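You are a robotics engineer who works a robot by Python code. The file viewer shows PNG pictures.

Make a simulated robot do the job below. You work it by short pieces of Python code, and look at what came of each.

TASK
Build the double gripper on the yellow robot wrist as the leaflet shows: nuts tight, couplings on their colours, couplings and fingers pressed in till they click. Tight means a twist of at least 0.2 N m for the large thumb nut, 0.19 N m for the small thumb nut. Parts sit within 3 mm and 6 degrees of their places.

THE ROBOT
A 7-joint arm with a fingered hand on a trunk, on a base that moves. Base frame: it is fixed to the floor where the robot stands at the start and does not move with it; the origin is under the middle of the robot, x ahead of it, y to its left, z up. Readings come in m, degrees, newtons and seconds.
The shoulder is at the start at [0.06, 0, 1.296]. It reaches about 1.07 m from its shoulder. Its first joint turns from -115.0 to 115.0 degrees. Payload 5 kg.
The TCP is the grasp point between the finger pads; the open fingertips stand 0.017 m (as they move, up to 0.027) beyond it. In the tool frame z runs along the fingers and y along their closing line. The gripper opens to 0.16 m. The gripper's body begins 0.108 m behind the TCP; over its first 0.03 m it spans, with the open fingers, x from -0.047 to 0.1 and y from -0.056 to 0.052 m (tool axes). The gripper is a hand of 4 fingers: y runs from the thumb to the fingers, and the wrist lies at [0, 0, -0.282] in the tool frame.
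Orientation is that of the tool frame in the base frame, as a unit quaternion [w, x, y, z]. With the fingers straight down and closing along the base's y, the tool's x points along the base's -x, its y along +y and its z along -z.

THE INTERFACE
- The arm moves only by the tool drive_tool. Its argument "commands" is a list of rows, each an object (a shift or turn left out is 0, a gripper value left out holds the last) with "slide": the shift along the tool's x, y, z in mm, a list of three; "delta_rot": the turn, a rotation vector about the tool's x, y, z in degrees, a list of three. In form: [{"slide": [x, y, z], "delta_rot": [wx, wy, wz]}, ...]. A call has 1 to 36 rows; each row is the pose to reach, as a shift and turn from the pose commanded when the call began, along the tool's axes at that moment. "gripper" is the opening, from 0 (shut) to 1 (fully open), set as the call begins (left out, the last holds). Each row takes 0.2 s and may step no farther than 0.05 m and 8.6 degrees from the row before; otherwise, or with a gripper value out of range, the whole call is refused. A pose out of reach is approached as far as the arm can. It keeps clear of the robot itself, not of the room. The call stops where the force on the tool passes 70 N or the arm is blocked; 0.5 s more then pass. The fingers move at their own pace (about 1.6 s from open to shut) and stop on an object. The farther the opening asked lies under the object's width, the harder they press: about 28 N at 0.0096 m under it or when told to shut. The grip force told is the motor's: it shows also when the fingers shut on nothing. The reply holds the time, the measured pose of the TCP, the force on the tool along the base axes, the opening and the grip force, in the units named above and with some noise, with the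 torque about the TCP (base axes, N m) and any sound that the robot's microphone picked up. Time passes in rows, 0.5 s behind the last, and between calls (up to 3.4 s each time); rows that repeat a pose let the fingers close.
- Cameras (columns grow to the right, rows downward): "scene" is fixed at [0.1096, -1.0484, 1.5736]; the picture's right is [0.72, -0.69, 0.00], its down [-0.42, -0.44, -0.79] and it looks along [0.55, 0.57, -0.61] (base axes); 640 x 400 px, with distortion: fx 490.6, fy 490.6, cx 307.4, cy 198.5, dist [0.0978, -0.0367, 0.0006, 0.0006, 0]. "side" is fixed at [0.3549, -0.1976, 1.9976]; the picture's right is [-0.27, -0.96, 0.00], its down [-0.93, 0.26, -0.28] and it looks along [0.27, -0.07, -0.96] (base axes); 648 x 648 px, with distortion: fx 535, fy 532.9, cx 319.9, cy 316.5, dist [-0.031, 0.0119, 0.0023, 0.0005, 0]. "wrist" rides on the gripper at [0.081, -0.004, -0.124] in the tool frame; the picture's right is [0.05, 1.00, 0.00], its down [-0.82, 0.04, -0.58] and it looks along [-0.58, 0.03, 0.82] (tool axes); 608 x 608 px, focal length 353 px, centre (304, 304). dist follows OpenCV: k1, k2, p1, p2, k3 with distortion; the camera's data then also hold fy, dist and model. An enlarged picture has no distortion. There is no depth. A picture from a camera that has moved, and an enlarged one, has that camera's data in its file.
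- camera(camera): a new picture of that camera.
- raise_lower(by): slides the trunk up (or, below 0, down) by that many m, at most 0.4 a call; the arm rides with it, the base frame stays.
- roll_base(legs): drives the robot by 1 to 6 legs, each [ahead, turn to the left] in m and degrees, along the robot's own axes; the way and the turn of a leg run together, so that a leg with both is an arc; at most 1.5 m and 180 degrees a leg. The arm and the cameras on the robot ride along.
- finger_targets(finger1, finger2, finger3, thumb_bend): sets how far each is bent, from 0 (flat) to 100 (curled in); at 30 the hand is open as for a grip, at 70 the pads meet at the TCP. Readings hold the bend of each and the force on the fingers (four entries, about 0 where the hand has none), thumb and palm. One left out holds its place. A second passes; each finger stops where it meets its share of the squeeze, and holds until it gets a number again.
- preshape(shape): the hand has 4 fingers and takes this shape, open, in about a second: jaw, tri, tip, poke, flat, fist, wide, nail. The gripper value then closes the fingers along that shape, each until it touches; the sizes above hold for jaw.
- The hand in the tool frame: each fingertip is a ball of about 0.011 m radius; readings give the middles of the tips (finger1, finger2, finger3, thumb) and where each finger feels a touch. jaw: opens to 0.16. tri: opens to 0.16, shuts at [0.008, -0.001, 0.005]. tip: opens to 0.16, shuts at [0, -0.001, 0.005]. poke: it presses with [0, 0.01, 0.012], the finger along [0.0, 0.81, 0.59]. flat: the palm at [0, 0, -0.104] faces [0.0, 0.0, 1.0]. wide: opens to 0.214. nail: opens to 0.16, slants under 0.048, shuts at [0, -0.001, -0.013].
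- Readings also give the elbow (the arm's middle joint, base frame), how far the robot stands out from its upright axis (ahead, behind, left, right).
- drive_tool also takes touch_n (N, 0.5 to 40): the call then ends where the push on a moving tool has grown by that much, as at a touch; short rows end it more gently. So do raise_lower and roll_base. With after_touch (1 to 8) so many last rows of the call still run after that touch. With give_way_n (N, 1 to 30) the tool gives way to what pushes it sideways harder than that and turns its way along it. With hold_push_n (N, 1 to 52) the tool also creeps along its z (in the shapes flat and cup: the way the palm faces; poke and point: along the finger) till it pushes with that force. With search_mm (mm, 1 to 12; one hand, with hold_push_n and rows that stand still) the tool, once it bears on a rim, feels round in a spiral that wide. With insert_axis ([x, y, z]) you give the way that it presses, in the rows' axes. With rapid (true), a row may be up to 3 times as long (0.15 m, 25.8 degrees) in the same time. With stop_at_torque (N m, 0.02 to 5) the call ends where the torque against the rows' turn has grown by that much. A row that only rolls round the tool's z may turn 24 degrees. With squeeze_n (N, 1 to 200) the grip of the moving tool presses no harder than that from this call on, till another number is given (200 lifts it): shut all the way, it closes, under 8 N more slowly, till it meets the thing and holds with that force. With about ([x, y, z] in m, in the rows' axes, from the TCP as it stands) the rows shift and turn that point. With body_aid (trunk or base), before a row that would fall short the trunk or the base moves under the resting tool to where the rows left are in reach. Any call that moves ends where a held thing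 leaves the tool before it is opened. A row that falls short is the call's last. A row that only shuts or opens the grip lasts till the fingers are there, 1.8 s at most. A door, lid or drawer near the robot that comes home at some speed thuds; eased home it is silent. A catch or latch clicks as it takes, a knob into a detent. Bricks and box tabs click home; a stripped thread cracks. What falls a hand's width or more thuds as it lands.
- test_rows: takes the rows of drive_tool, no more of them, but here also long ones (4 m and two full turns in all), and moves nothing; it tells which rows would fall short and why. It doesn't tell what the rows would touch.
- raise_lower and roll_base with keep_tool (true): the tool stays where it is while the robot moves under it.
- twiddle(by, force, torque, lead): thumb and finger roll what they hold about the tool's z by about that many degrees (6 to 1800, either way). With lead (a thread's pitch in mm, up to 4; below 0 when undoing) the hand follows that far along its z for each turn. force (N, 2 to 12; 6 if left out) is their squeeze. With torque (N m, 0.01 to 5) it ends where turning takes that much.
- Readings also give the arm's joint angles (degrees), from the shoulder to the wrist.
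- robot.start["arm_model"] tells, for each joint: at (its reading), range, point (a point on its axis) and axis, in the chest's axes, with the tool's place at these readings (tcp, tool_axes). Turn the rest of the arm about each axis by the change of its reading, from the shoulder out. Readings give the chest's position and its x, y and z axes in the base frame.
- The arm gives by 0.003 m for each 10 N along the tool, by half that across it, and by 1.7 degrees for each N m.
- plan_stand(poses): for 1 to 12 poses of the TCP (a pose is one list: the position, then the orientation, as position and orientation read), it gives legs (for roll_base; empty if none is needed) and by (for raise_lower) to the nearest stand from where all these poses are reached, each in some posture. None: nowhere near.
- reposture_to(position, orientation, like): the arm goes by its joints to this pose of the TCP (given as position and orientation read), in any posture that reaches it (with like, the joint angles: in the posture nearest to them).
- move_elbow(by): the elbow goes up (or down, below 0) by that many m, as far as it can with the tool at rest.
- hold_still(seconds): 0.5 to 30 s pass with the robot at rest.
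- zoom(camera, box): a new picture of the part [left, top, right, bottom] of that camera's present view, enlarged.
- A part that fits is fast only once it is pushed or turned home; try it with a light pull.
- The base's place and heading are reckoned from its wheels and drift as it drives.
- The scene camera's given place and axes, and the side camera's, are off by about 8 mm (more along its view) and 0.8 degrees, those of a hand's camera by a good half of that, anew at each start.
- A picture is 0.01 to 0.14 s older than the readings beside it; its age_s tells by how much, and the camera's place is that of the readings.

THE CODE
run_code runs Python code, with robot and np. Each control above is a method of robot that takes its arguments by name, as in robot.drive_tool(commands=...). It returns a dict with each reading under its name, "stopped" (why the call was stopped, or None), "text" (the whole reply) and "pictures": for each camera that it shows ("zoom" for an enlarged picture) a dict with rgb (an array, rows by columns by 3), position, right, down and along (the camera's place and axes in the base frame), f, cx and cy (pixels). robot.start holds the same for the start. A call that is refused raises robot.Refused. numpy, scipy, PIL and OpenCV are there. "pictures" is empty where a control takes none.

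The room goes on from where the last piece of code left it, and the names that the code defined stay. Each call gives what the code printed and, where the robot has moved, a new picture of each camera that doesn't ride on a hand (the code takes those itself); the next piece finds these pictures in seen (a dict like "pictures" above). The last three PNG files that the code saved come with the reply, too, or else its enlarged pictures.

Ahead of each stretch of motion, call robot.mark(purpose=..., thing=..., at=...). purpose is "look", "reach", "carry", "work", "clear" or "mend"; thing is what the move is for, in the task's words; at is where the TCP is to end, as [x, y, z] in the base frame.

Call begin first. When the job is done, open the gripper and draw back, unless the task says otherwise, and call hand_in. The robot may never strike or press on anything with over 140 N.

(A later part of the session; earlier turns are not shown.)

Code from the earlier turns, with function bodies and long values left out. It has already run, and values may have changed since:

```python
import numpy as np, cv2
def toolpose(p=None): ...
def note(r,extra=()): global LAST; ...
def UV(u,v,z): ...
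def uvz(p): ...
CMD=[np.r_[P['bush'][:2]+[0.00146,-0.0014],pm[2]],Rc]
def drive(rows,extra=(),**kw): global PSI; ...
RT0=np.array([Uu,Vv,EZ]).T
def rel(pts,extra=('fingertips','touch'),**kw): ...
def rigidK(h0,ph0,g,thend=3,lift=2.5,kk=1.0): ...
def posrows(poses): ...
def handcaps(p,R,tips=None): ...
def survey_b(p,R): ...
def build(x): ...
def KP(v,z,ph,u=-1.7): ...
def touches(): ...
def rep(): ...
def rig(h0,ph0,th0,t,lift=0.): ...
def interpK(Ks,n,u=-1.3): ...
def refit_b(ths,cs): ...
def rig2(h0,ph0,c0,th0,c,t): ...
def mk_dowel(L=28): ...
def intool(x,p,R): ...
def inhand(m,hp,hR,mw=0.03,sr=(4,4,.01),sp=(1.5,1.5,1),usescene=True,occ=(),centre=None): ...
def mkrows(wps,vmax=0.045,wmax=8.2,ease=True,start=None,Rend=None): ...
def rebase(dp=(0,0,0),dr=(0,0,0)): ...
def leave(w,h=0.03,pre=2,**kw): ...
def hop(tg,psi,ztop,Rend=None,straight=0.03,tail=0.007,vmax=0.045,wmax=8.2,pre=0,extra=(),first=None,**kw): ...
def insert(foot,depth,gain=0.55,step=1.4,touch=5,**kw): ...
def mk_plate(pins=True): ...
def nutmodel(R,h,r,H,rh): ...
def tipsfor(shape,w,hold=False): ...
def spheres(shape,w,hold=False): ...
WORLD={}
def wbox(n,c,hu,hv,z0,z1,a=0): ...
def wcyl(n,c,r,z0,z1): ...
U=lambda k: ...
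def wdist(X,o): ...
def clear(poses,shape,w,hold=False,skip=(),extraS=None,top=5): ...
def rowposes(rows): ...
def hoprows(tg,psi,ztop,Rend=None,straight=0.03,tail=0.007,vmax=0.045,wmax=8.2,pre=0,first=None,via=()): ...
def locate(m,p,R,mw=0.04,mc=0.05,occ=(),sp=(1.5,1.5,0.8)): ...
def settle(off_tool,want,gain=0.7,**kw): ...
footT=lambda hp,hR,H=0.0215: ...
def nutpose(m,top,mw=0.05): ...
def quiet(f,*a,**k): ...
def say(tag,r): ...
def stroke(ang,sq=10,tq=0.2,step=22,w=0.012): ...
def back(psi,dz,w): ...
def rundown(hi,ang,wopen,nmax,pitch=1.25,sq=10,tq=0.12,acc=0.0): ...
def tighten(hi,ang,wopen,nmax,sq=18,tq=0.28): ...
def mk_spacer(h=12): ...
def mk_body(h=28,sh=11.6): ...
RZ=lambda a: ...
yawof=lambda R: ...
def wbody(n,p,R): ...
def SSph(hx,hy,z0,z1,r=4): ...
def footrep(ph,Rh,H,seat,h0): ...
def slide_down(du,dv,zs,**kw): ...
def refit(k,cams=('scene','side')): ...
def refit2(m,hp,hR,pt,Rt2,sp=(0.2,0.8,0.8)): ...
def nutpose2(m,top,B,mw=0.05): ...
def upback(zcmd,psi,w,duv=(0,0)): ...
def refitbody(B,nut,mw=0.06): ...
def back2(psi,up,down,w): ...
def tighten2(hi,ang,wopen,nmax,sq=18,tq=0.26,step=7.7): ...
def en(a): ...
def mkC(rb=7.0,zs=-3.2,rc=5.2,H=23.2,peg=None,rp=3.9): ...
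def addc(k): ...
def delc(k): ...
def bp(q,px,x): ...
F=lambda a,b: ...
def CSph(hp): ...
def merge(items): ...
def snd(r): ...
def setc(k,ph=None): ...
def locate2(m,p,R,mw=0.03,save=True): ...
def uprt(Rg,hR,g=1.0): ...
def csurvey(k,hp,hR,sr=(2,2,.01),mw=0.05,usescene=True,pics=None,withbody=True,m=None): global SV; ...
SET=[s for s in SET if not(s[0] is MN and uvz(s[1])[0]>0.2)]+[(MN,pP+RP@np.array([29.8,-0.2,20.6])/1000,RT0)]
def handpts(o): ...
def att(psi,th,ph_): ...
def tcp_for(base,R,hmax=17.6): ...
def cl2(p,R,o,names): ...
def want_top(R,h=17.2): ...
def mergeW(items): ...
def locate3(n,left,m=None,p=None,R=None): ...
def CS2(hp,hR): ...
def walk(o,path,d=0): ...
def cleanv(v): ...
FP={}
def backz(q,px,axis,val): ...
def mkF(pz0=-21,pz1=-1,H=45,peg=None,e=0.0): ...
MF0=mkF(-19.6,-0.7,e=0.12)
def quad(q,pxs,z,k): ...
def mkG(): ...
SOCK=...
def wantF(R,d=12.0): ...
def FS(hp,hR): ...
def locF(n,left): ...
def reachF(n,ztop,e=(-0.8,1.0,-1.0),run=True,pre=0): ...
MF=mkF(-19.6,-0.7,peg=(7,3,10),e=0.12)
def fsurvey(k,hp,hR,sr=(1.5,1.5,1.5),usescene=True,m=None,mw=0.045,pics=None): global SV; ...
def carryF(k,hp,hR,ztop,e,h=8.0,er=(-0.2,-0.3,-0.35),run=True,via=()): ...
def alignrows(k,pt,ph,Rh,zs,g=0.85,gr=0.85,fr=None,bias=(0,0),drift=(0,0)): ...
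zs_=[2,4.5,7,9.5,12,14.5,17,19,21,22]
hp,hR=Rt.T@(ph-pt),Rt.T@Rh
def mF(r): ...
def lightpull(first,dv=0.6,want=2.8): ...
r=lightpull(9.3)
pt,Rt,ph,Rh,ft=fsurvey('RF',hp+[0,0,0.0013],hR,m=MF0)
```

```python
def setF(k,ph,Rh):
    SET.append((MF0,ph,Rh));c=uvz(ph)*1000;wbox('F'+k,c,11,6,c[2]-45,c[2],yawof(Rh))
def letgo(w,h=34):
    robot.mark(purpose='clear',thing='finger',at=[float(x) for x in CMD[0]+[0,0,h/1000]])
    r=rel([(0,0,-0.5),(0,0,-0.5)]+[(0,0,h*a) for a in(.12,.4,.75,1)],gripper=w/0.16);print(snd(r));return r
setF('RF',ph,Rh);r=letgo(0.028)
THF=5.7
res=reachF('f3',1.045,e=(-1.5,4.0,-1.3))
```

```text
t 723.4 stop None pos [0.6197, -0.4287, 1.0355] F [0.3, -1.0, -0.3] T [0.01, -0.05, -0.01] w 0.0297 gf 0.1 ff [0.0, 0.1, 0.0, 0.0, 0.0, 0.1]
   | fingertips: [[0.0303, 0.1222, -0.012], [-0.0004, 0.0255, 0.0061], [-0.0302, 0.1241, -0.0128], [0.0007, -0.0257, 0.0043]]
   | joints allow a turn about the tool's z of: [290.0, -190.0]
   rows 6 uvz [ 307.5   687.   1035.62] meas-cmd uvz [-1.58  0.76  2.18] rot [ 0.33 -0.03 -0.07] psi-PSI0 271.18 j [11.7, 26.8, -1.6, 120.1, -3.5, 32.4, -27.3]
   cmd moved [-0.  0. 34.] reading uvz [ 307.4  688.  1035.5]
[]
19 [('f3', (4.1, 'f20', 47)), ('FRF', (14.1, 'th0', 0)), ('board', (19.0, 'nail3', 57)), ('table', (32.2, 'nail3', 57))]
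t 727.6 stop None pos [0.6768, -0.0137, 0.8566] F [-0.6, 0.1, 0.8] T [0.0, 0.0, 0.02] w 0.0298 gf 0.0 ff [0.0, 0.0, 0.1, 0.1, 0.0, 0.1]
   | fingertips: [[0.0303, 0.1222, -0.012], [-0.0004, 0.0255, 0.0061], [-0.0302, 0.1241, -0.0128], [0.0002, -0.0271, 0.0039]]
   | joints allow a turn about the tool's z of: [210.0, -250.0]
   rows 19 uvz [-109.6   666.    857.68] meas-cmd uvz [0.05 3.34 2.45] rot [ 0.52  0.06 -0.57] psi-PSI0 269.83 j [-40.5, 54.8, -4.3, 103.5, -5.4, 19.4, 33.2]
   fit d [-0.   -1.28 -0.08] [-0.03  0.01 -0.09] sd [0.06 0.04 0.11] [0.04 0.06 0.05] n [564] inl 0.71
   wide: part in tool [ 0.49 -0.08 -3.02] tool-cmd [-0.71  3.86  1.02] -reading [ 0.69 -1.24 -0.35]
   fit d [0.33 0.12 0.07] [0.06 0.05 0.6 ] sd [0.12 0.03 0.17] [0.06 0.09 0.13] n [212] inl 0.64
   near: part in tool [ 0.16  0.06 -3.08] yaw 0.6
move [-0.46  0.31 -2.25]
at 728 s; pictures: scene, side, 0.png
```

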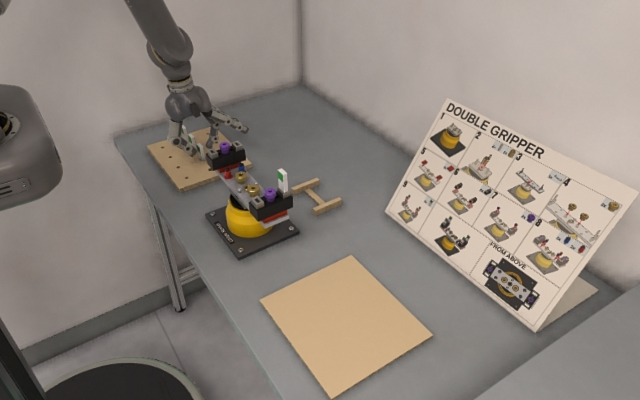

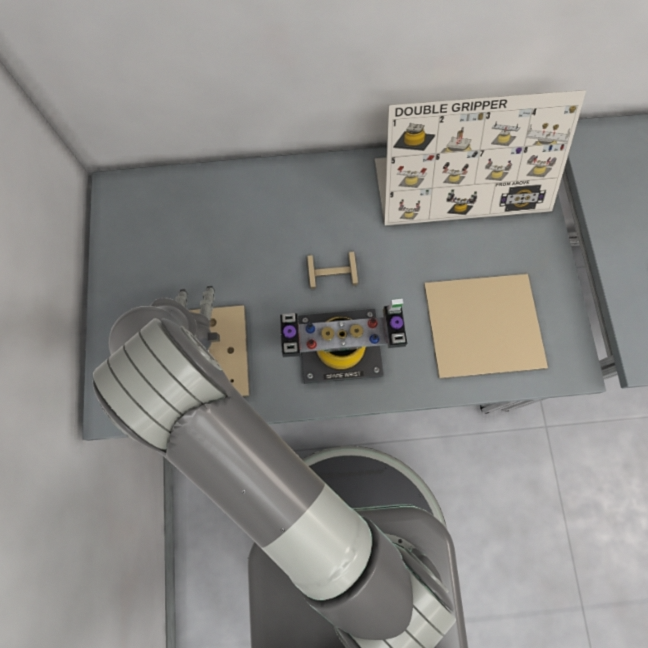

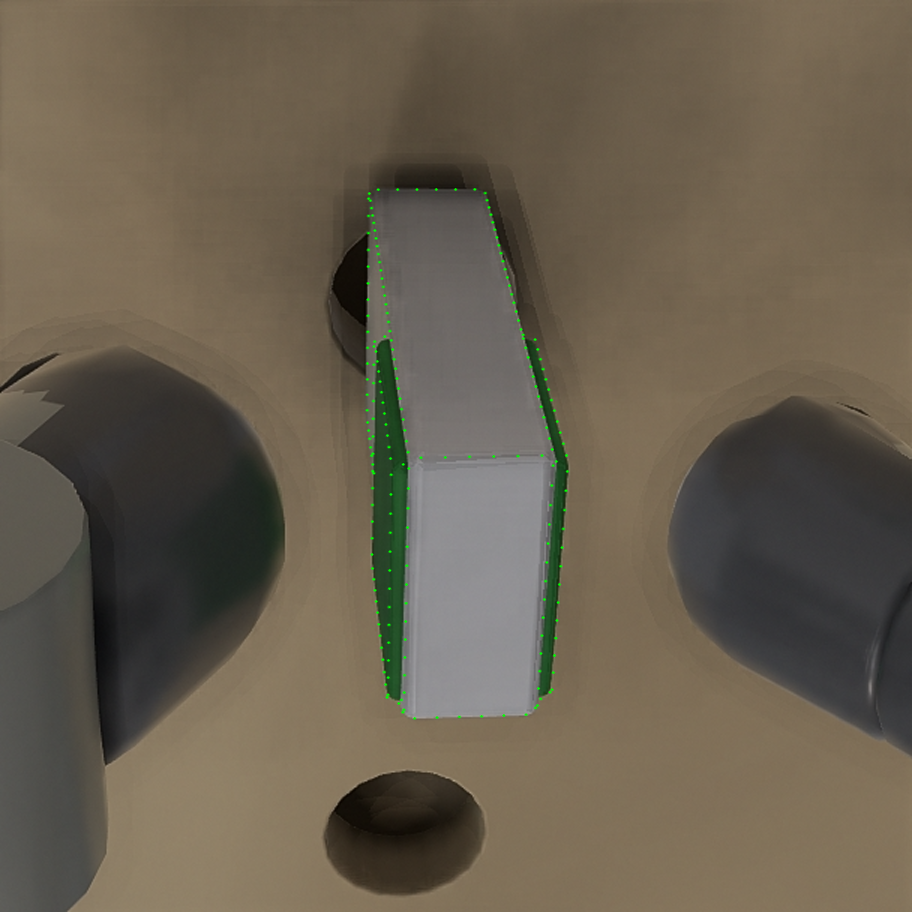

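```python
def takeF(n,res,k,corr=(0,0,0)):
    mv,pt2,Rt2,R3=res
    r=rel([tuple(corr)]*3,gripper=0,squeeze_n=25)
    robot.mark(purpose='carry',thing='finger',at=[float(x) for x in SOCK[k][0]+[0,0,0.04]])
    hp=Rt2.T@(FP[n][0]-pt2-UV(*corr)/1000)+np.array([0.5,1.0,-2.0])/1000;hR=Rt2.T@RT0
    r=rel([(0,0,z) for z in (2,5,9,14,20,28,36)]);WORLD.pop(n)
    hp,hR=inhand(MF,hp,hR,mw=0.04,sr=(3,3,3),sp=(1.2,1.2,.4),usescene=False,centre=hp+[0,0,0.02]);print('yaw',round(yawof(toolpose()[1]@hR),2));return hp,hR
hp,hR=takeF('f3',res,'RN',(-0.2,0,-0.5))
ok=LAST['grip_width']>0.006 and abs(np.degrees(hR[0,2]))<4
if ok: res=carryF('RN',hp,hR,1.06,(-0.9,0,-0.5),h=7,er=(0.5,-0.2,-0.45))
```

```text
t 729.5 stop None pos [0.6769, -0.014, 0.8557] F [0.4, -0.7, -0.2] T [-0.02, 0.02, 0.0] w 0.0107 gf 25.3 ff [0.1, 21.6, 0.0, 0.0, 21.6, 0.1]
   | mean force: [0.11, -0.17, -0.07]
   | fingertips: [[0.0301, 0.1088, -0.0042], [-0.0006, 0.0135, 0.0051], [-0.03, 0.1102, -0.0036], [0.0002, -0.0161, 0.0028]]
   | touch: [-, [0.0, 0.0053, 0.0043], -, [-0.0001, -0.0073, 0.0042]]
   | joints allow a turn about the tool's z of: [200.0, -250.0]
   rows 3 uvz [-112.52  668.16  856.1 ] meas-cmd uvz [-2.67  5.5   1.36] rot [ 0.39  0.02 -0.52] psi-PSI0 269.87 j [-40.6, 54.9, -4.3, 103.3, -5.4, 19.6, 33.2]
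   cmd moved [-0.2  0.  -0.5] reading uvz [-110.8  667.9  855.7]
t 731.3 stop None pos [0.6761, -0.0157, 0.892] F [-0.8, 0.4, -0.7] T [0.05, 0.0, 0.01] w 0.0107 gf 25.2 ff [0.1, 21.6, 0.1, 0.0, 21.6, 0.0]
   | fingertips: [[0.03, 0.0949, 0.0038], [-0.0006, 0.0135, 0.0051], [-0.0297, 0.0993, 0.0031], [0.0002, -0.0161, 0.0028]]
   | touch: [-, [-0.0002, 0.0059, 0.0034], -, [0.0, -0.0077, 0.0032]]
   | joints allow a turn about the tool's z of: [210.0, -250.0]
   rows 7 uvz [-109.16  666.93  892.05] meas-cmd uvz [0.69 4.27 1.32] rot [ 0.39 -0.02 -0.4 ] psi-PSI0 270.0 j [-40.7, 50.3, -4.5, 105.3, -6.1, 22.5, 32.0]
   cmd moved [-0. -0. 36.] reading uvz [-109.   667.4  892. ]
   fit d [ 1.26 -0.42  0.06] [-0.3   0.06  0.34] sd [0.19 0.05 0.28] [0.08 0.17 0.18] n [186] inl 0.63
   in tool [-0.47  0.57 -5.63] axis in tool deg [-0.01  6.53] tilt uv [-0.01  0.46]
yaw 0.42
19 270.74 [('bRsN', (6.9, 'held', 57)), ('nR', (15.7, 'held', 57)), ('bR', (18.5, 'held', 57)), ('FRF', (22.9, 'f21', 57))] [('board', (26.2, 'held', 0)), ('nR', (30.1, 'held', 42)), ('bRsN', (32.4, 'held', 42))]
t 735.4 stop None pos [0.56, -0.4193, 1.0181] F [0.1, 0.6, 0.1] T [-0.01, 0.03, 0.01] w 0.0106 gf 24.5 ff [0.1, 20.8, 0.0, 0.0, 20.7, 0.0]
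   | fingertips: [[0.03, 0.0949, 0.0038], [-0.0006, 0.0135, 0.0051], [-0.0297, 0.0993, 0.0031], [0.0002, -0.0161, 0.0028]]
   | touch: [-, [-0.0004, 0.0061, 0.0034], -, [0.0, -0.0058, 0.0041]]
   | joints allow a turn about the tool's z of: [280.0, -200.0]
   rows 19 uvz [ 307.59  626.98 1018.96] meas-cmd uvz [-1.15  1.32 -0.08] rot [ 0.29  0.12 -0.28] psi-PSI0 270.45 j [13.2, 23.2, -2.7, 131.1, 3.6, 23.2, -31.4]
   fit d [ 1.14  0.42 -1.24] [-0.04  0.03 -0.11] sd [0.07 0.02 0.19] [0.06 0.08 0.05] n [318] inl 0.9
   tool - cmd [-0.83  1.06  0.98] - reading [-1.2  -0.87  1.92]
   fit d [ 0.12  0.1  -0.25] [-0.03  0.01 -0.22] sd [0.08 0.03 0.08] [0.07 0.14 0.16] n [186, 201] inl 0.63
   in tool [-0.6   0.64 -5.36] tilt [0.3 0.2] yaw-sock 0.06 | peg tip - socket [-0.06  0.98  8.21] top - socket [ 0.22  1.17 63.21]
at 735 s; pictures: scene, side, 0.png, 1.png
```

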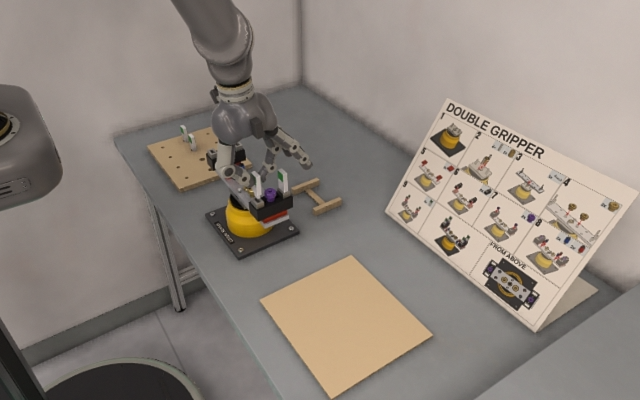

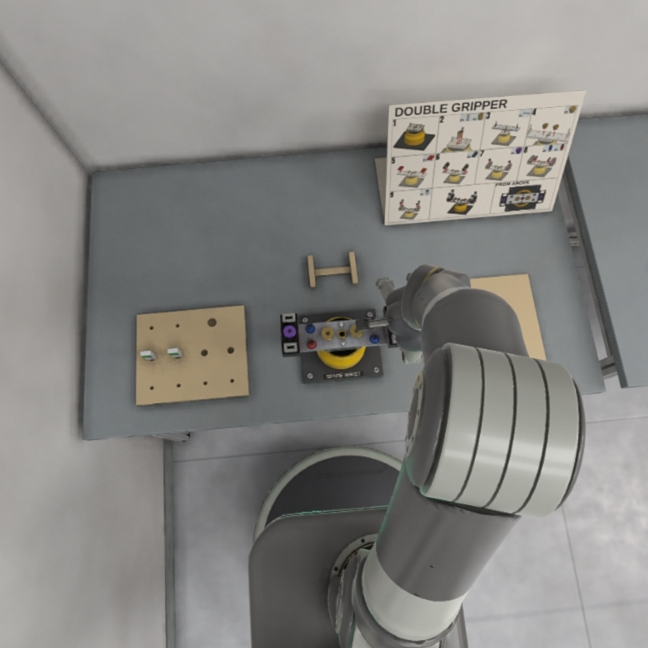

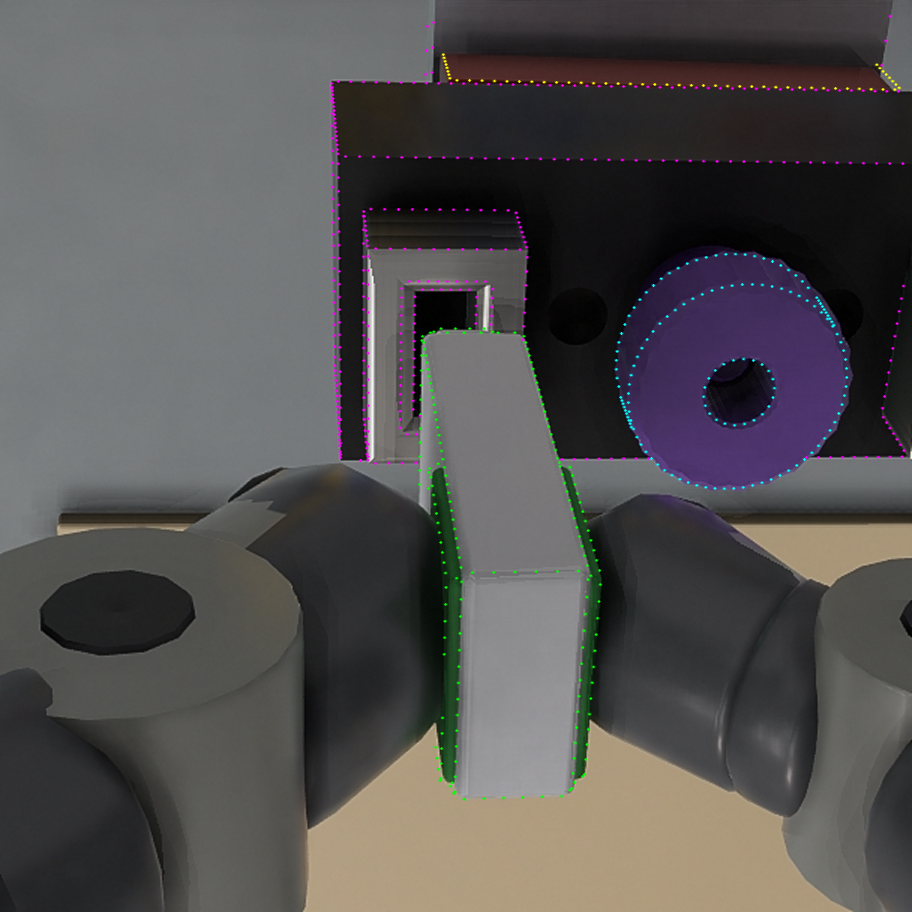

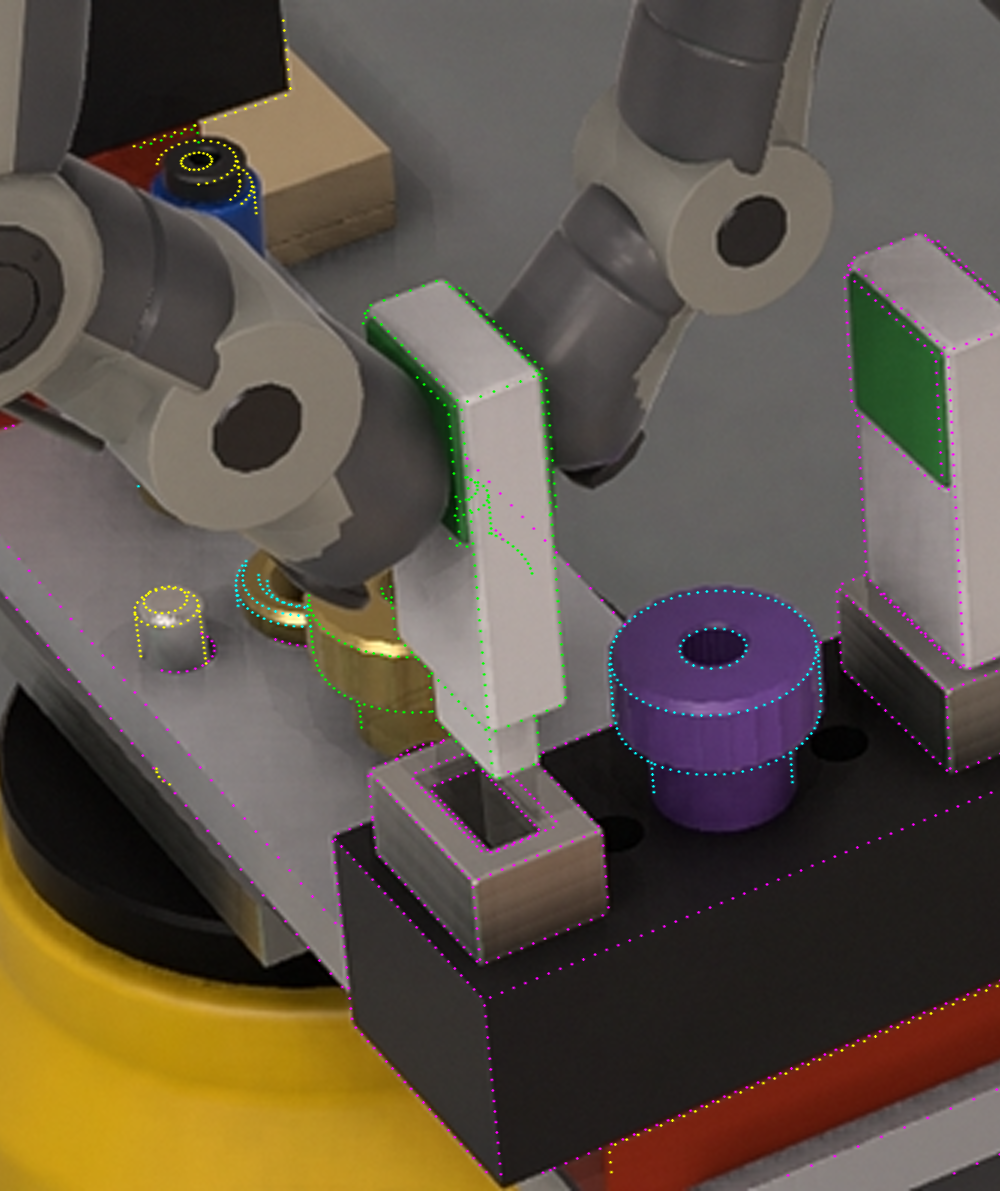

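```python
pt,Rt,ph,Rh,ft=res;hp,hR=Rt.T@(ph-pt),Rt.T@Rh
r=drive(alignrows('RN',pt,ph,Rh,[6,3.5,1.2,-0.7,-2.2],g=1.0,gr=0.6,bias=(0.2,-0.45)),('touch',),touch_n=5);print(snd(r))
pt,Rt,ph,Rh,ft=fsurvey('RN',hp,hR)
```

```text
shift [-0.09 -1.08 -8.21] turn [ 0.12 -0.18 -0.04]
t 736.8 stop None pos [0.5599, -0.418, 1.0086] F [-0.5, -0.1, -0.1] T [0.01, 0.01, -0.02] w 0.0106 gf 25.3 ff [0.0, 20.6, 0.0, 0.0, 21.1, 0.1]
   | touch: [-, [-0.0006, 0.0059, 0.0043], -, [-0.0001, -0.0063, 0.0042]]
   | joints allow a turn about the tool's z of: [270.0, -200.0]
   rows 5 uvz [ 309.02  626.16 1009.42] meas-cmd uvz [0.17 2.03 0.79] rot [ 0.52  0.06 -0.32] psi-PSI0 270.4 j [13.5, 24.5, -2.3, 131.5, 4.6, 20.7, -31.1]
[]
   fit d [ 0.17  0.71 -0.78] [-0.03  0.06 -0.15] sd [0.06 0.03 0.17] [0.06 0.07 0.05] n [321] inl 0.88
   tool - cmd [-0.95  1.76  1.26] - reading [ 0.05 -1.37  1.29]
   fit d [-0.07  0.04  0.09] [-0.36  0.06 -0.03] sd [0.07 0.03 0.09] [0.07 0.12 0.16] n [186, 198] inl 0.61
   in tool [-0.53  0.69 -5.45] tilt [0.08 0.21] yaw-sock -0.01 | peg tip - socket [ 0.04  0.14 -1.83] top - socket [ 0.12  0.34 53.17]
at 737 s; pictures: scene, side, 0.png, 1.png
```

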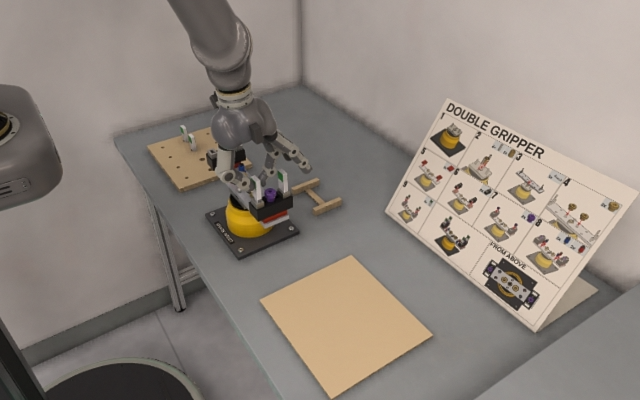

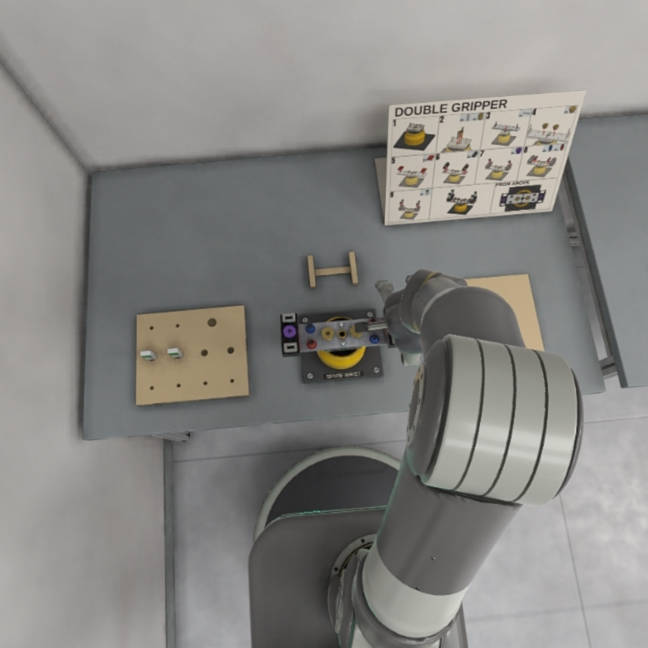

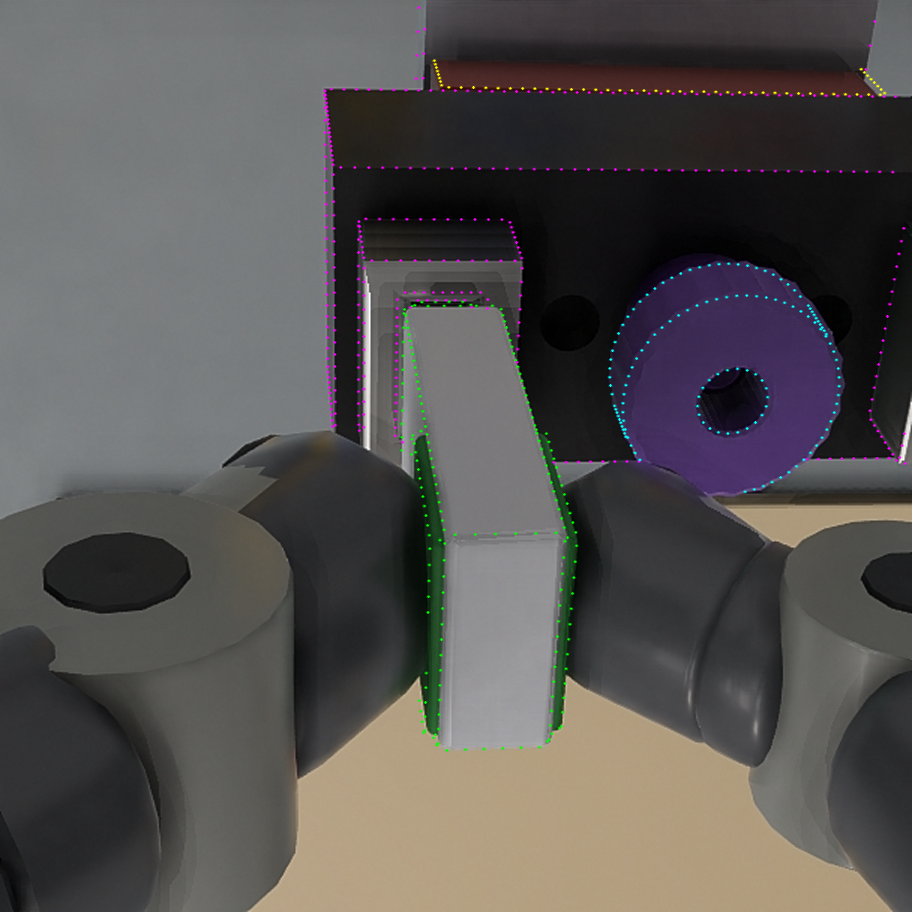

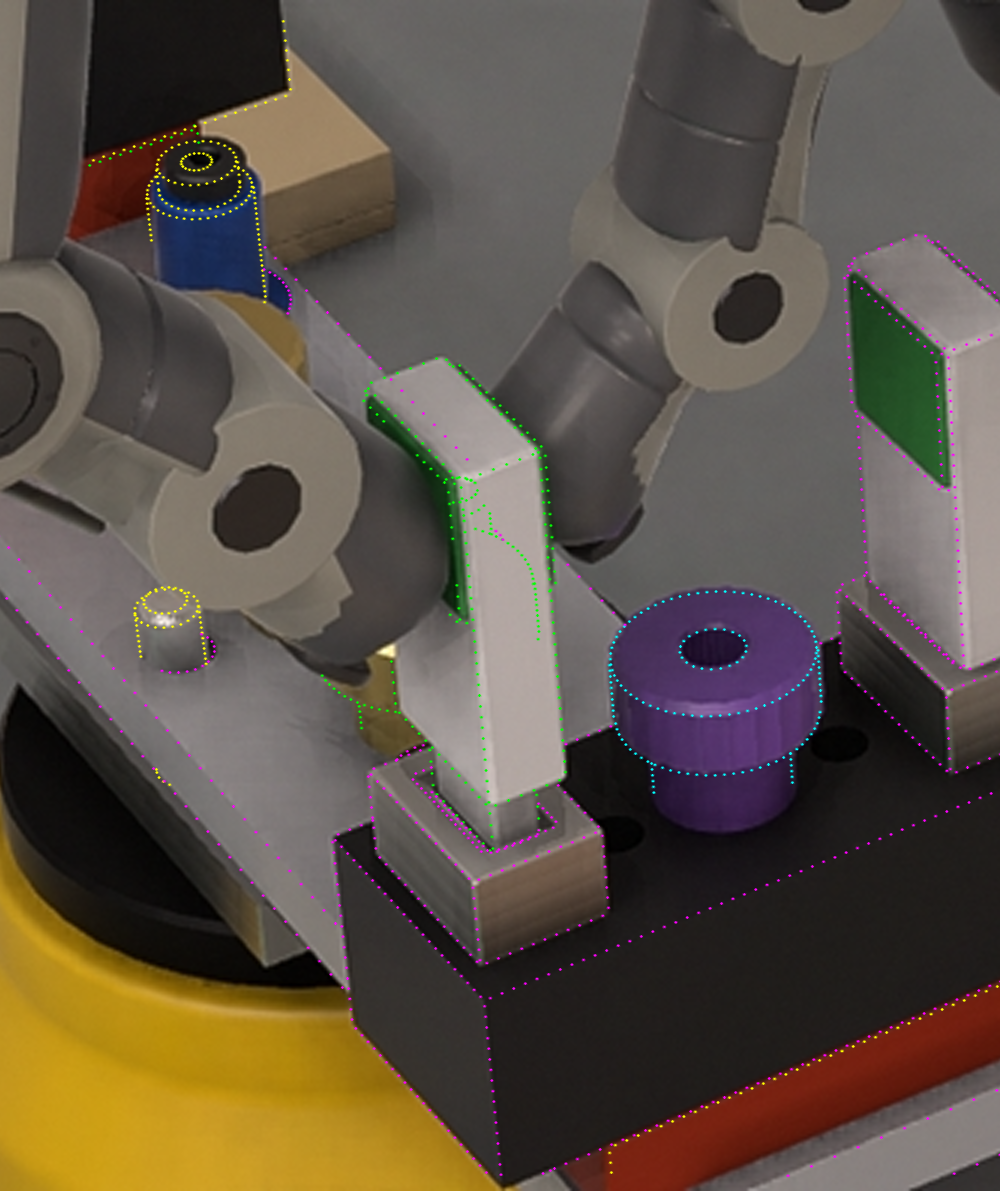

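```python
def pressF(k,pt,Rt,ph,Rh,ft,dv=-0.4):
    hp,hR=Rt.T@(ph-pt),Rt.T@Rh;top=uvz(ph-SOCK[k][0])*1000
    tot=ft[2]+9.4+9.6;robot.mark(purpose='work',thing='finger',at=[float(x) for x in CMD[0]-[0,0,(ft[2]+10)/1000]])
    zs_=np.r_[np.linspace(1.5,tot-1.5,8),tot];c=np.array([-top[0]*.8,-top[1]*.8+dv])
    r=rel([(*(c*min(1,0.45+0.2*i)),-z) for i,z in enumerate(zs_)],touch_n=26,squeeze_n=27);s=snd(r);print(s)
    return r,fsurvey(k,hp-[0,0,0.0014],hR,m=MF0)
r,(pt,Rt,ph,Rh,ft)=pressF('RN',pt,Rt,ph,Rh,ft)
if any('snap' in s for s in snd(r)) and not r['stopped']:
    hp,hR=Rt.T@(ph-pt),Rt.T@Rh
    first=min(uvz(pt-CMD[0])[2]*1000-0.2,r['ft_force'][2]/2.0+1.5);print('first',first)
    r=lightpull(first,dv=0.3,want=2.5)
    pt,Rt,ph,Rh,ft=fsurvey('RN',hp+[0,0,0.0013],hR,m=MF0)
```

```text
t 738.8 stop None pos [0.5578, -0.4176, 1.0011] F [-1.5, 0.7, 21.4] T [-0.01, -0.01, 0.05] w 0.011 gf 27.4 ff [0.1, 27.7, 0.0, 0.0, 29.7, 0.0]
   | fingertips: [[0.03, 0.0949, 0.0038], [-0.0006, 0.0135, 0.0051], [-0.0299, 0.0949, 0.0041], [-0.0003, -0.015, 0.0019]]
   | touch: [-, [0.0001, 0.0059, 0.0037], -, [-0.0001, -0.0064, 0.0037]]
   | joints allow a turn about the tool's z of: [270.0, -200.0]
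   | heard: snap
   rows 9 uvz [ 306.91  624.34 1002.07] meas-cmd uvz [-1.84  0.89 10.61] rot [ 0.76  0.01 -0.24] psi-PSI0 270.48 j [14.0, 25.8, -1.7, 131.6, 5.4, 18.8, -30.9]
   cmd moved [ -0.09  -0.68 -17.17] reading uvz [ 307.8  625.1 1001.1]
['heard: snap']
   fit d [ 0.32 -0.2  -1.66] [-0.06  0.05 -0.12] sd [0.06 0.03 0.16] [0.06 0.08 0.06] n [239] inl 0.98
   tool - cmd [-1.03  1.47  9.85] - reading [-0.12 -0.19  0.22]
   fit d [ 0.13  0.67 -0.31] [-0.04  0.05 -0.25] sd [0.08 0.03 0.09] [0.07 0.16 0.17] n [177, 169] inl 0.61
   in tool [-0.65  1.32 -6.46] tilt [ 0.11 -0.01] yaw-sock -0.21 | peg tip - socket [-0.05 -0.13 -9.32] top - socket [ 0.05 -0.14 45.68]
first 9.652326961537595
t 739.9 stop None pos [0.5578, -0.4182, 1.0005] F [2.2, 2.4, 0.3] T [0.03, 0.03, -0.03] w 0.01 gf 27.4 ff [0.1, 24.4, 0.0, 0.0, 23.2, 0.0]
   | mean force: [1.57, 1.79, 0.08]
   | touch: [-, [-0.0003, 0.0063, 0.0045], -, [-0.0004, -0.0061, 0.0047]]
   | joints allow a turn about the tool's z of: [270.0, -200.0]
   rows 5 uvz [ 307.35  625.88 1000.84] meas-cmd uvz [-1.4   2.13 -0.28] rot [ 0.58  0.06 -0.17] psi-PSI0 270.55 j [14.0, 25.4, -1.8, 131.7, 5.1, 19.3, -31.1]
   cmd moved [-0.    0.3   9.65] reading uvz [ 308.4  625.2 1000.5]
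   mean [1.57 1.79 0.08] []
t 740.8 stop None pos [0.5578, -0.4182, 1.0007] F [2.7, 1.4, -1.9] T [0.04, 0.0, 0.03] w 0.0099 gf 26.9 ff [0.0, 23.7, 0.0, 0.0, 22.3, 0.0]
   | mean force: [2.11, 1.85, -1.99]
   | touch: [-, [0.0005, 0.0061, 0.0037], -, [0.0002, -0.006, 0.0048]]
   | joints allow a turn about the tool's z of: [270.0, -200.0]
   rows 4 uvz [ 307.32  625.9  1000.92] meas-cmd uvz [-1.44  2.15 -1.19] rot [ 0.54  0.07 -0.17] psi-PSI0 270.54 j [14.0, 25.4, -1.8, 131.6, 5.1, 19.4, -31.1]
   cmd moved [0.   0.   0.99] reading uvz [ 308.4  625.2 1000.7]
   rise 10.64 mean [ 2.11  1.85 -1.99] []
   fit d [ 0.72 -0.15 -1.16] [-0.    0.04 -0.09] sd [0.07 0.03 0.18] [0.06 0.08 0.06] n [234] inl 0.94
   tool - cmd [-0.96  1.32  0.55] - reading [-0.64 -0.16  1.96]
   fit d [ 0.01 -0.38 -0.1 ] [ 0.36  0.09 -0.08] sd [0.09 0.03 0.09] [0.08 0.17 0.17] n [173, 178] inl 0.6
   in tool [-0.66  0.93 -5.11] tilt [ 0.26 -0.1 ] yaw-sock -0.26 | peg tip - socket [-0.11 -0.1  -9.36] top - socket [ 0.14 -0.19 45.63]
at 741 s; pictures: scene, side, 0.png, 1.png
```

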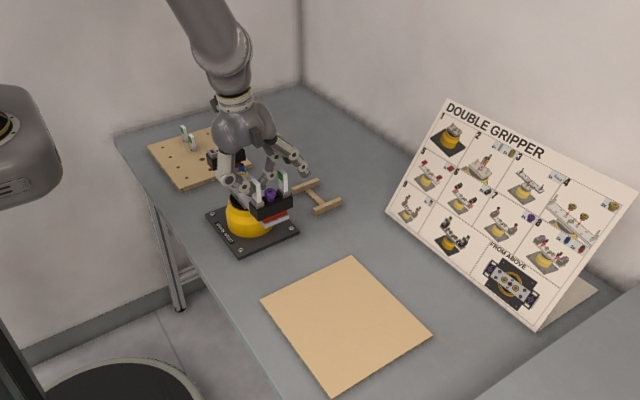

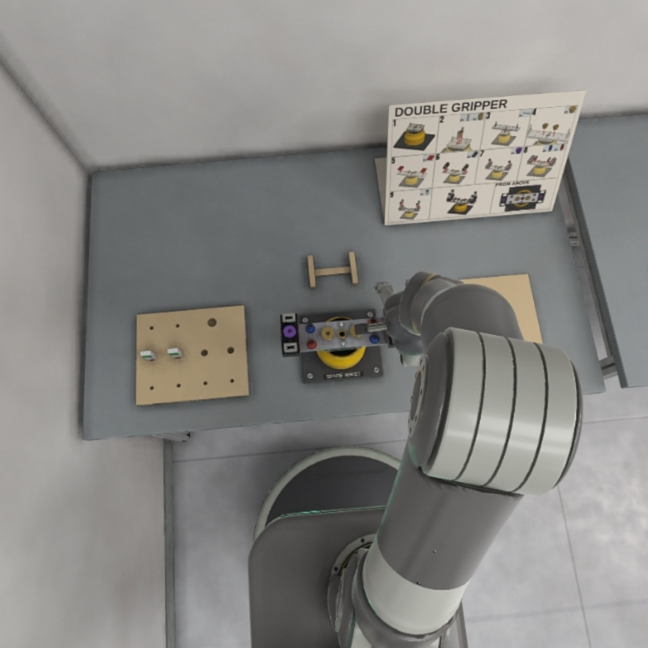

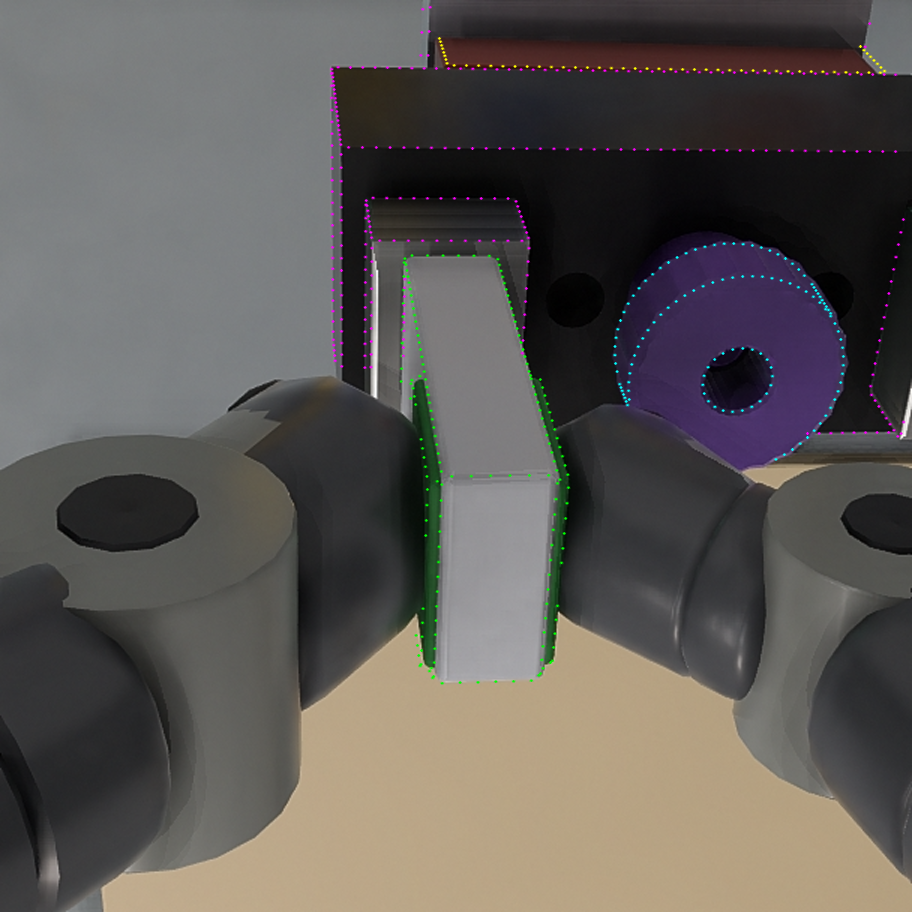

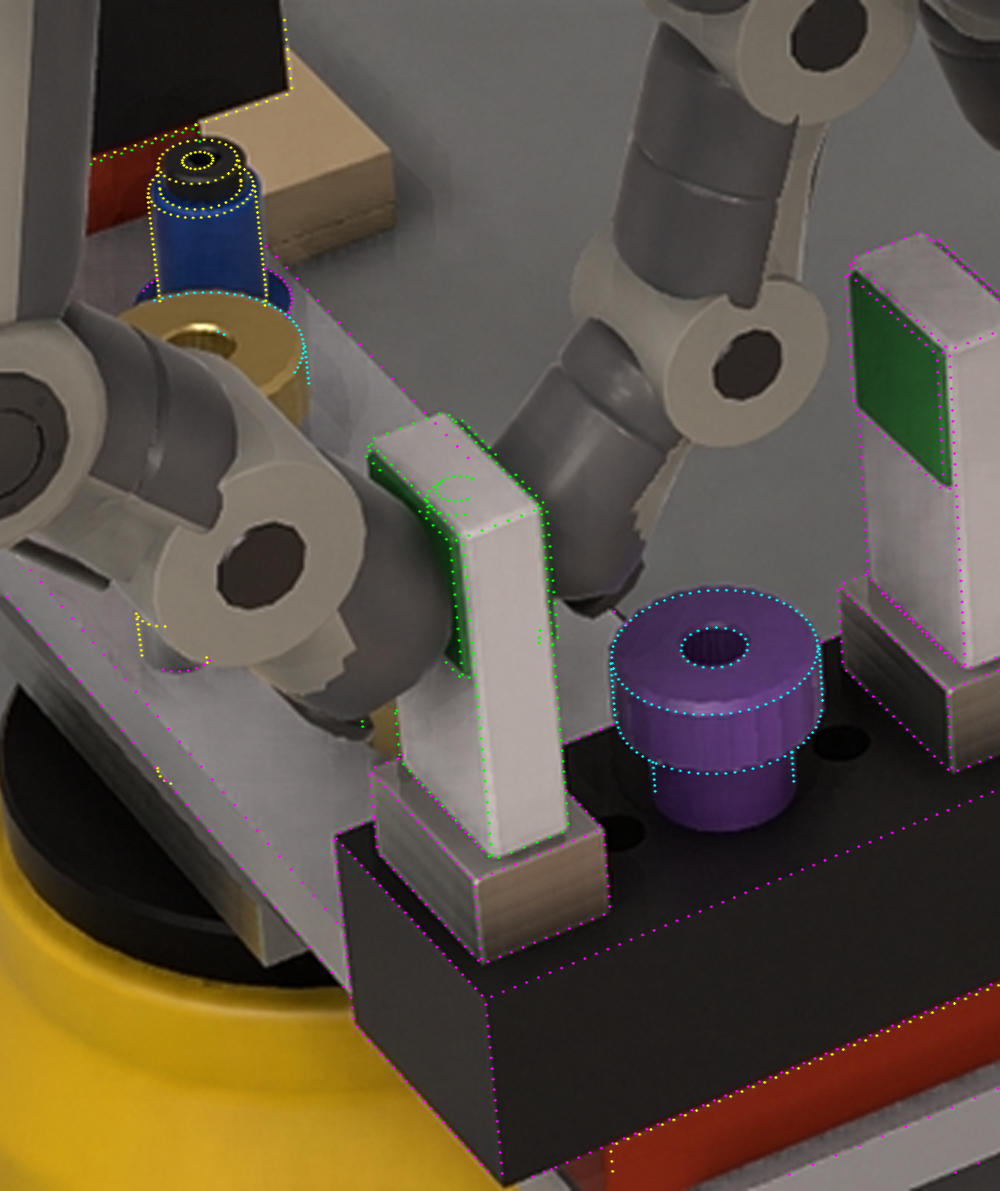

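```python
setF('RN',ph,Rh);print(clear([(pt,Rt)],'tip',0.022,False,skip=('FRN',),top=2))
r=letgo(0.022)
res=reachF('f2',1.045,e=(-1.0,3.6,-0.8))
```

```text
[('FRF', (9.0, 'f21', 0)), ('nR', (15.5, 'nail1', 0))]
t 743.3 stop None pos [0.5562, -0.419, 1.035] F [-0.5, -0.3, -0.7] T [0.03, -0.01, 0.0] w 0.0225 gf 0.0 ff [0.1, 0.0, 0.0, 0.1, 0.0, 0.0]
   | fingertips: [[0.0303, 0.1243, -0.0141], [0.0008, 0.0202, 0.0057], [-0.0298, 0.1234, -0.0148], [0.0002, -0.0237, 0.0042]]
   | joints allow a turn about the tool's z of: [300.0, -190.0]
   rows 6 uvz [ 309.27  623.77 1035.34] meas-cmd uvz [ 0.52  0.02 -0.77] rot [ 0.63 -0.07 -0.23] psi-PSI0 270.5 j [12.8, 20.4, -3.3, 131.7, 2.4, 25.1, -31.2]
   cmd moved [-0.  0. 34.] reading uvz [ 309.5  623.8 1035. ]
[]
20 [('f2', (4.5, 'f20', 50)), ('FRN', (15.7, 'th0', 0)), ('board', (18.5, 'nail3', 60)), ('FRF', (28.9, 'f20', 0))]
t 747.7 stop None pos [0.6905, 0.0461, 0.8547] F [-0.8, 0.1, 0.1] T [-0.01, 0.02, 0.01] w 0.0288 gf 0.1 ff [0.0, 0.0, 0.0, 0.1, 0.1, 0.0]
   | fingertips: [[0.0303, 0.1243, -0.0141], [-0.0011, 0.0248, 0.0068], [-0.0298, 0.1234, -0.0148], [0.0002, -0.0263, 0.0044]]
   | joints allow a turn about the tool's z of: [200.0, -250.0]
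   rows 20 uvz [-172.84  669.57  857.48] meas-cmd uvz [-2.69  6.51  2.76] rot [ 0.38  0.03 -0.18] psi-PSI0 270.21 j [-46.1, 57.8, -5.4, 95.4, -5.2, 25.9, 34.7]
   fit d [ 1.68 -1.87 -1.79] [-0.06 -0.    0.15] sd [0.15 0.1  0.28] [0.08 0.09 0.08] n [306] inl 0.58
   wide: part in tool [-2.08 -2.15 -2.75] tool-cmd [-2.78  5.49  2.03] -reading [-0.57 -1.68  2.05]
   fit d [-0.5   0.16  0.11] [0.03 0.05 0.44] sd [0.12 0.03 0.17] [0.06 0.09 0.14] n [210] inl 0.59
   near: part in tool [-1.57 -1.98 -2.84] yaw 0.44
move [ 1.27 -1.7  -2.71]
at 748 s; pictures: scene, side, 0.png
```

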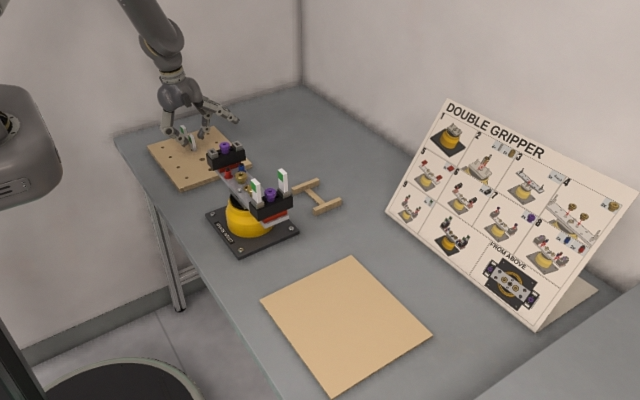

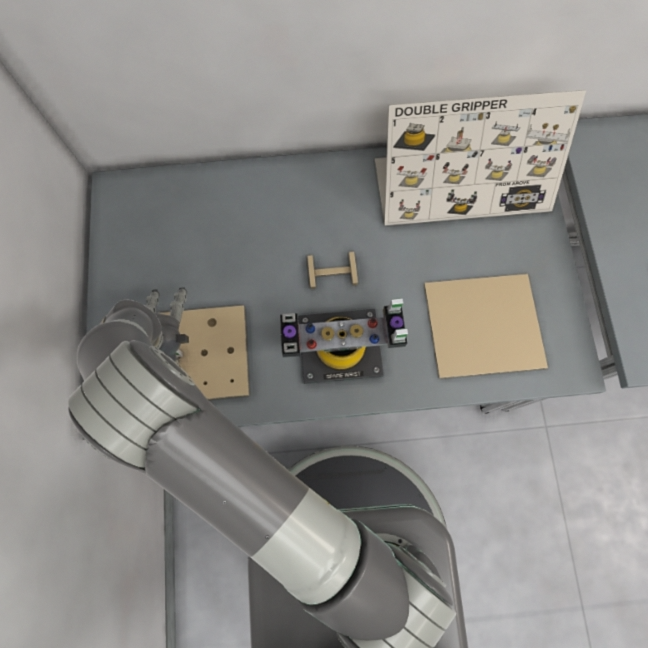

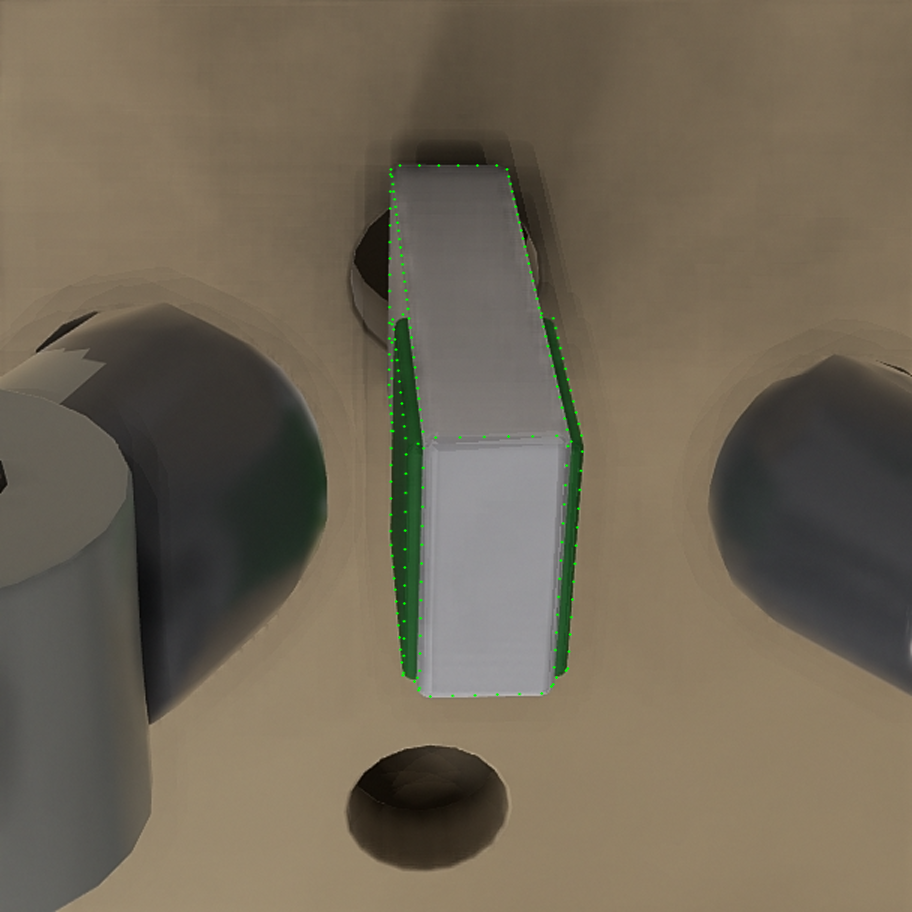

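```python
hp,hR=takeF('f2',res,'LF',(1.0,-1.6,-1.0))
ok=LAST['grip_width']>0.006 and abs(np.degrees(hR[0,2]))<4
if ok: res=carryF('LF',hp,hR,1.055,(-1.2,2.0,0.3),h=7,er=(0.3,-0.2,-0.35))
```

```text
t 748.8 stop None pos [0.6874, 0.0449, 0.8556] F [0.3, -0.2, 1.2] T [-0.01, -0.01, -0.02] w 0.0063 gf 13.2 ff [0.0, 2.1, 0.0, 0.0, 2.3, 0.0]
   | mean force: [0.02, 0.2, 0.13]
   | fingertips: [[0.0303, 0.1243, -0.0141], [-0.0008, 0.015, 0.0076], [-0.0298, 0.1234, -0.0148], [0.0003, -0.017, 0.0048]]
   | touch: [-, [-0.0001, 0.0062, 0.0065], -, [0.0, -0.0067, 0.0058]]
   | joints allow a turn about the tool's z of: [200.0, -250.0]
   rows 3 uvz [-170.95  667.22  857.23] meas-cmd uvz [-1.8   5.77  3.51] rot [ 0.38  0.07 -0.24] psi-PSI0 270.16 j [-46.1, 57.6, -5.4, 95.9, -5.0, 25.4, 34.8]
   cmd moved [ 1.  -1.6 -1. ] reading uvz [-170.6  667.4  855.6]
t 750.6 stop None pos [0.6867, 0.0441, 0.8909] F [-0.2, -0.5, -0.4] T [0.02, 0.02, 0.01] w 0.0088 gf 24.8 ff [0.0, 23.0, 0.0, 0.1, 23.1, 0.0]
   | fingertips: [[0.0299, 0.0949, 0.0039], [0.0, 0.0129, 0.0052], [-0.0304, 0.0947, 0.0039], [-0.0001, -0.015, 0.0033]]
   | touch: [-, [0.0002, 0.0064, 0.0049], -, [-0.0004, -0.0057, 0.0049]]
   | joints allow a turn about the tool's z of: [200.0, -240.0]
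   rows 7 uvz [-169.2   666.81  890.5 ] meas-cmd uvz [-0.05  5.35  0.78] rot [ 0.45 -0.04 -0.18] psi-PSI0 270.22 j [-46.3, 53.2, -5.7, 98.0, -5.8, 28.1, 33.9]
   cmd moved [-0.  0. 36.] reading uvz [-169.7  666.9  890.9]
   fit d [-1.11  0.26 -0.03] [ 0.48 -0.15  0.26] sd [0.19 0.05 0.29] [0.08 0.17 0.19] n [180] inl 0.64
   in tool [ 0.53  0.8  -5.51] axis in tool deg [0.17 5.64] tilt uv [-0.22 -0.5 ]
yaw 0.41
15 269.17 [('bLsF', (6.1, 'held', 45)), ('nL', (13.7, 'held', 45)), ('bL', (17.7, 'held', 45)), ('endstud-1', (24.4, 'held', 45))] [('board', (25.1, 'held', 0)), ('nL', (28.7, 'held', 30)), ('bLsF', (32.6, 'held', 30))]
t 754.1 stop None pos [0.6602, -0.2176, 1.019] F [-0.8, -0.6, -0.7] T [-0.01, 0.03, 0.01] w 0.0088 gf 25.2 ff [0.0, 22.4, 0.0, 0.0, 22.4, 0.0]
   | fingertips: [[0.031, 0.0949, 0.0054], [0.0, 0.0129, 0.0052], [-0.0304, 0.0947, 0.0039], [-0.0001, -0.015, 0.0033]]
   | touch: [-, [0.0, 0.006, 0.0053], -, [0.0007, -0.0056, 0.0042]]
   | joints allow a turn about the tool's z of: [250.0, -220.0]
   rows 15 uvz [  93.18  688.91 1019.99] meas-cmd uvz [-0.69  2.94  2.33] rot [ 0.46 -0.27 -0.1 ] psi-PSI0 269.09 j [-18.9, 28.6, -5.5, 120.5, -4.1, 29.4, 4.1]
   fit d [-0.35 -0.11 -0.7 ] [-0.03  0.01  0.09] sd [0.1  0.04 0.3 ] [0.09 0.07 0.07] n [280] inl 0.83
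   tool - cmd [-0.77  2.46  2.31] - reading [ 0.68 -0.54  0.97]
   fit d [-0.04  0.06  0.07] [0.11 0.03 0.05] sd [0.09 0.03 0.09] [0.07 0.14 0.16] n [183, 184] inl 0.65
   in tool [ 0.57  0.87 -5.57] tilt [-0.05 -0.3 ] yaw-sock 0.2 | peg tip - socket [0.43 0.79 9.07] top - socket [ 0.39  0.5  64.07]
at 754 s; pictures: scene, side, 0.png, 1.png
```

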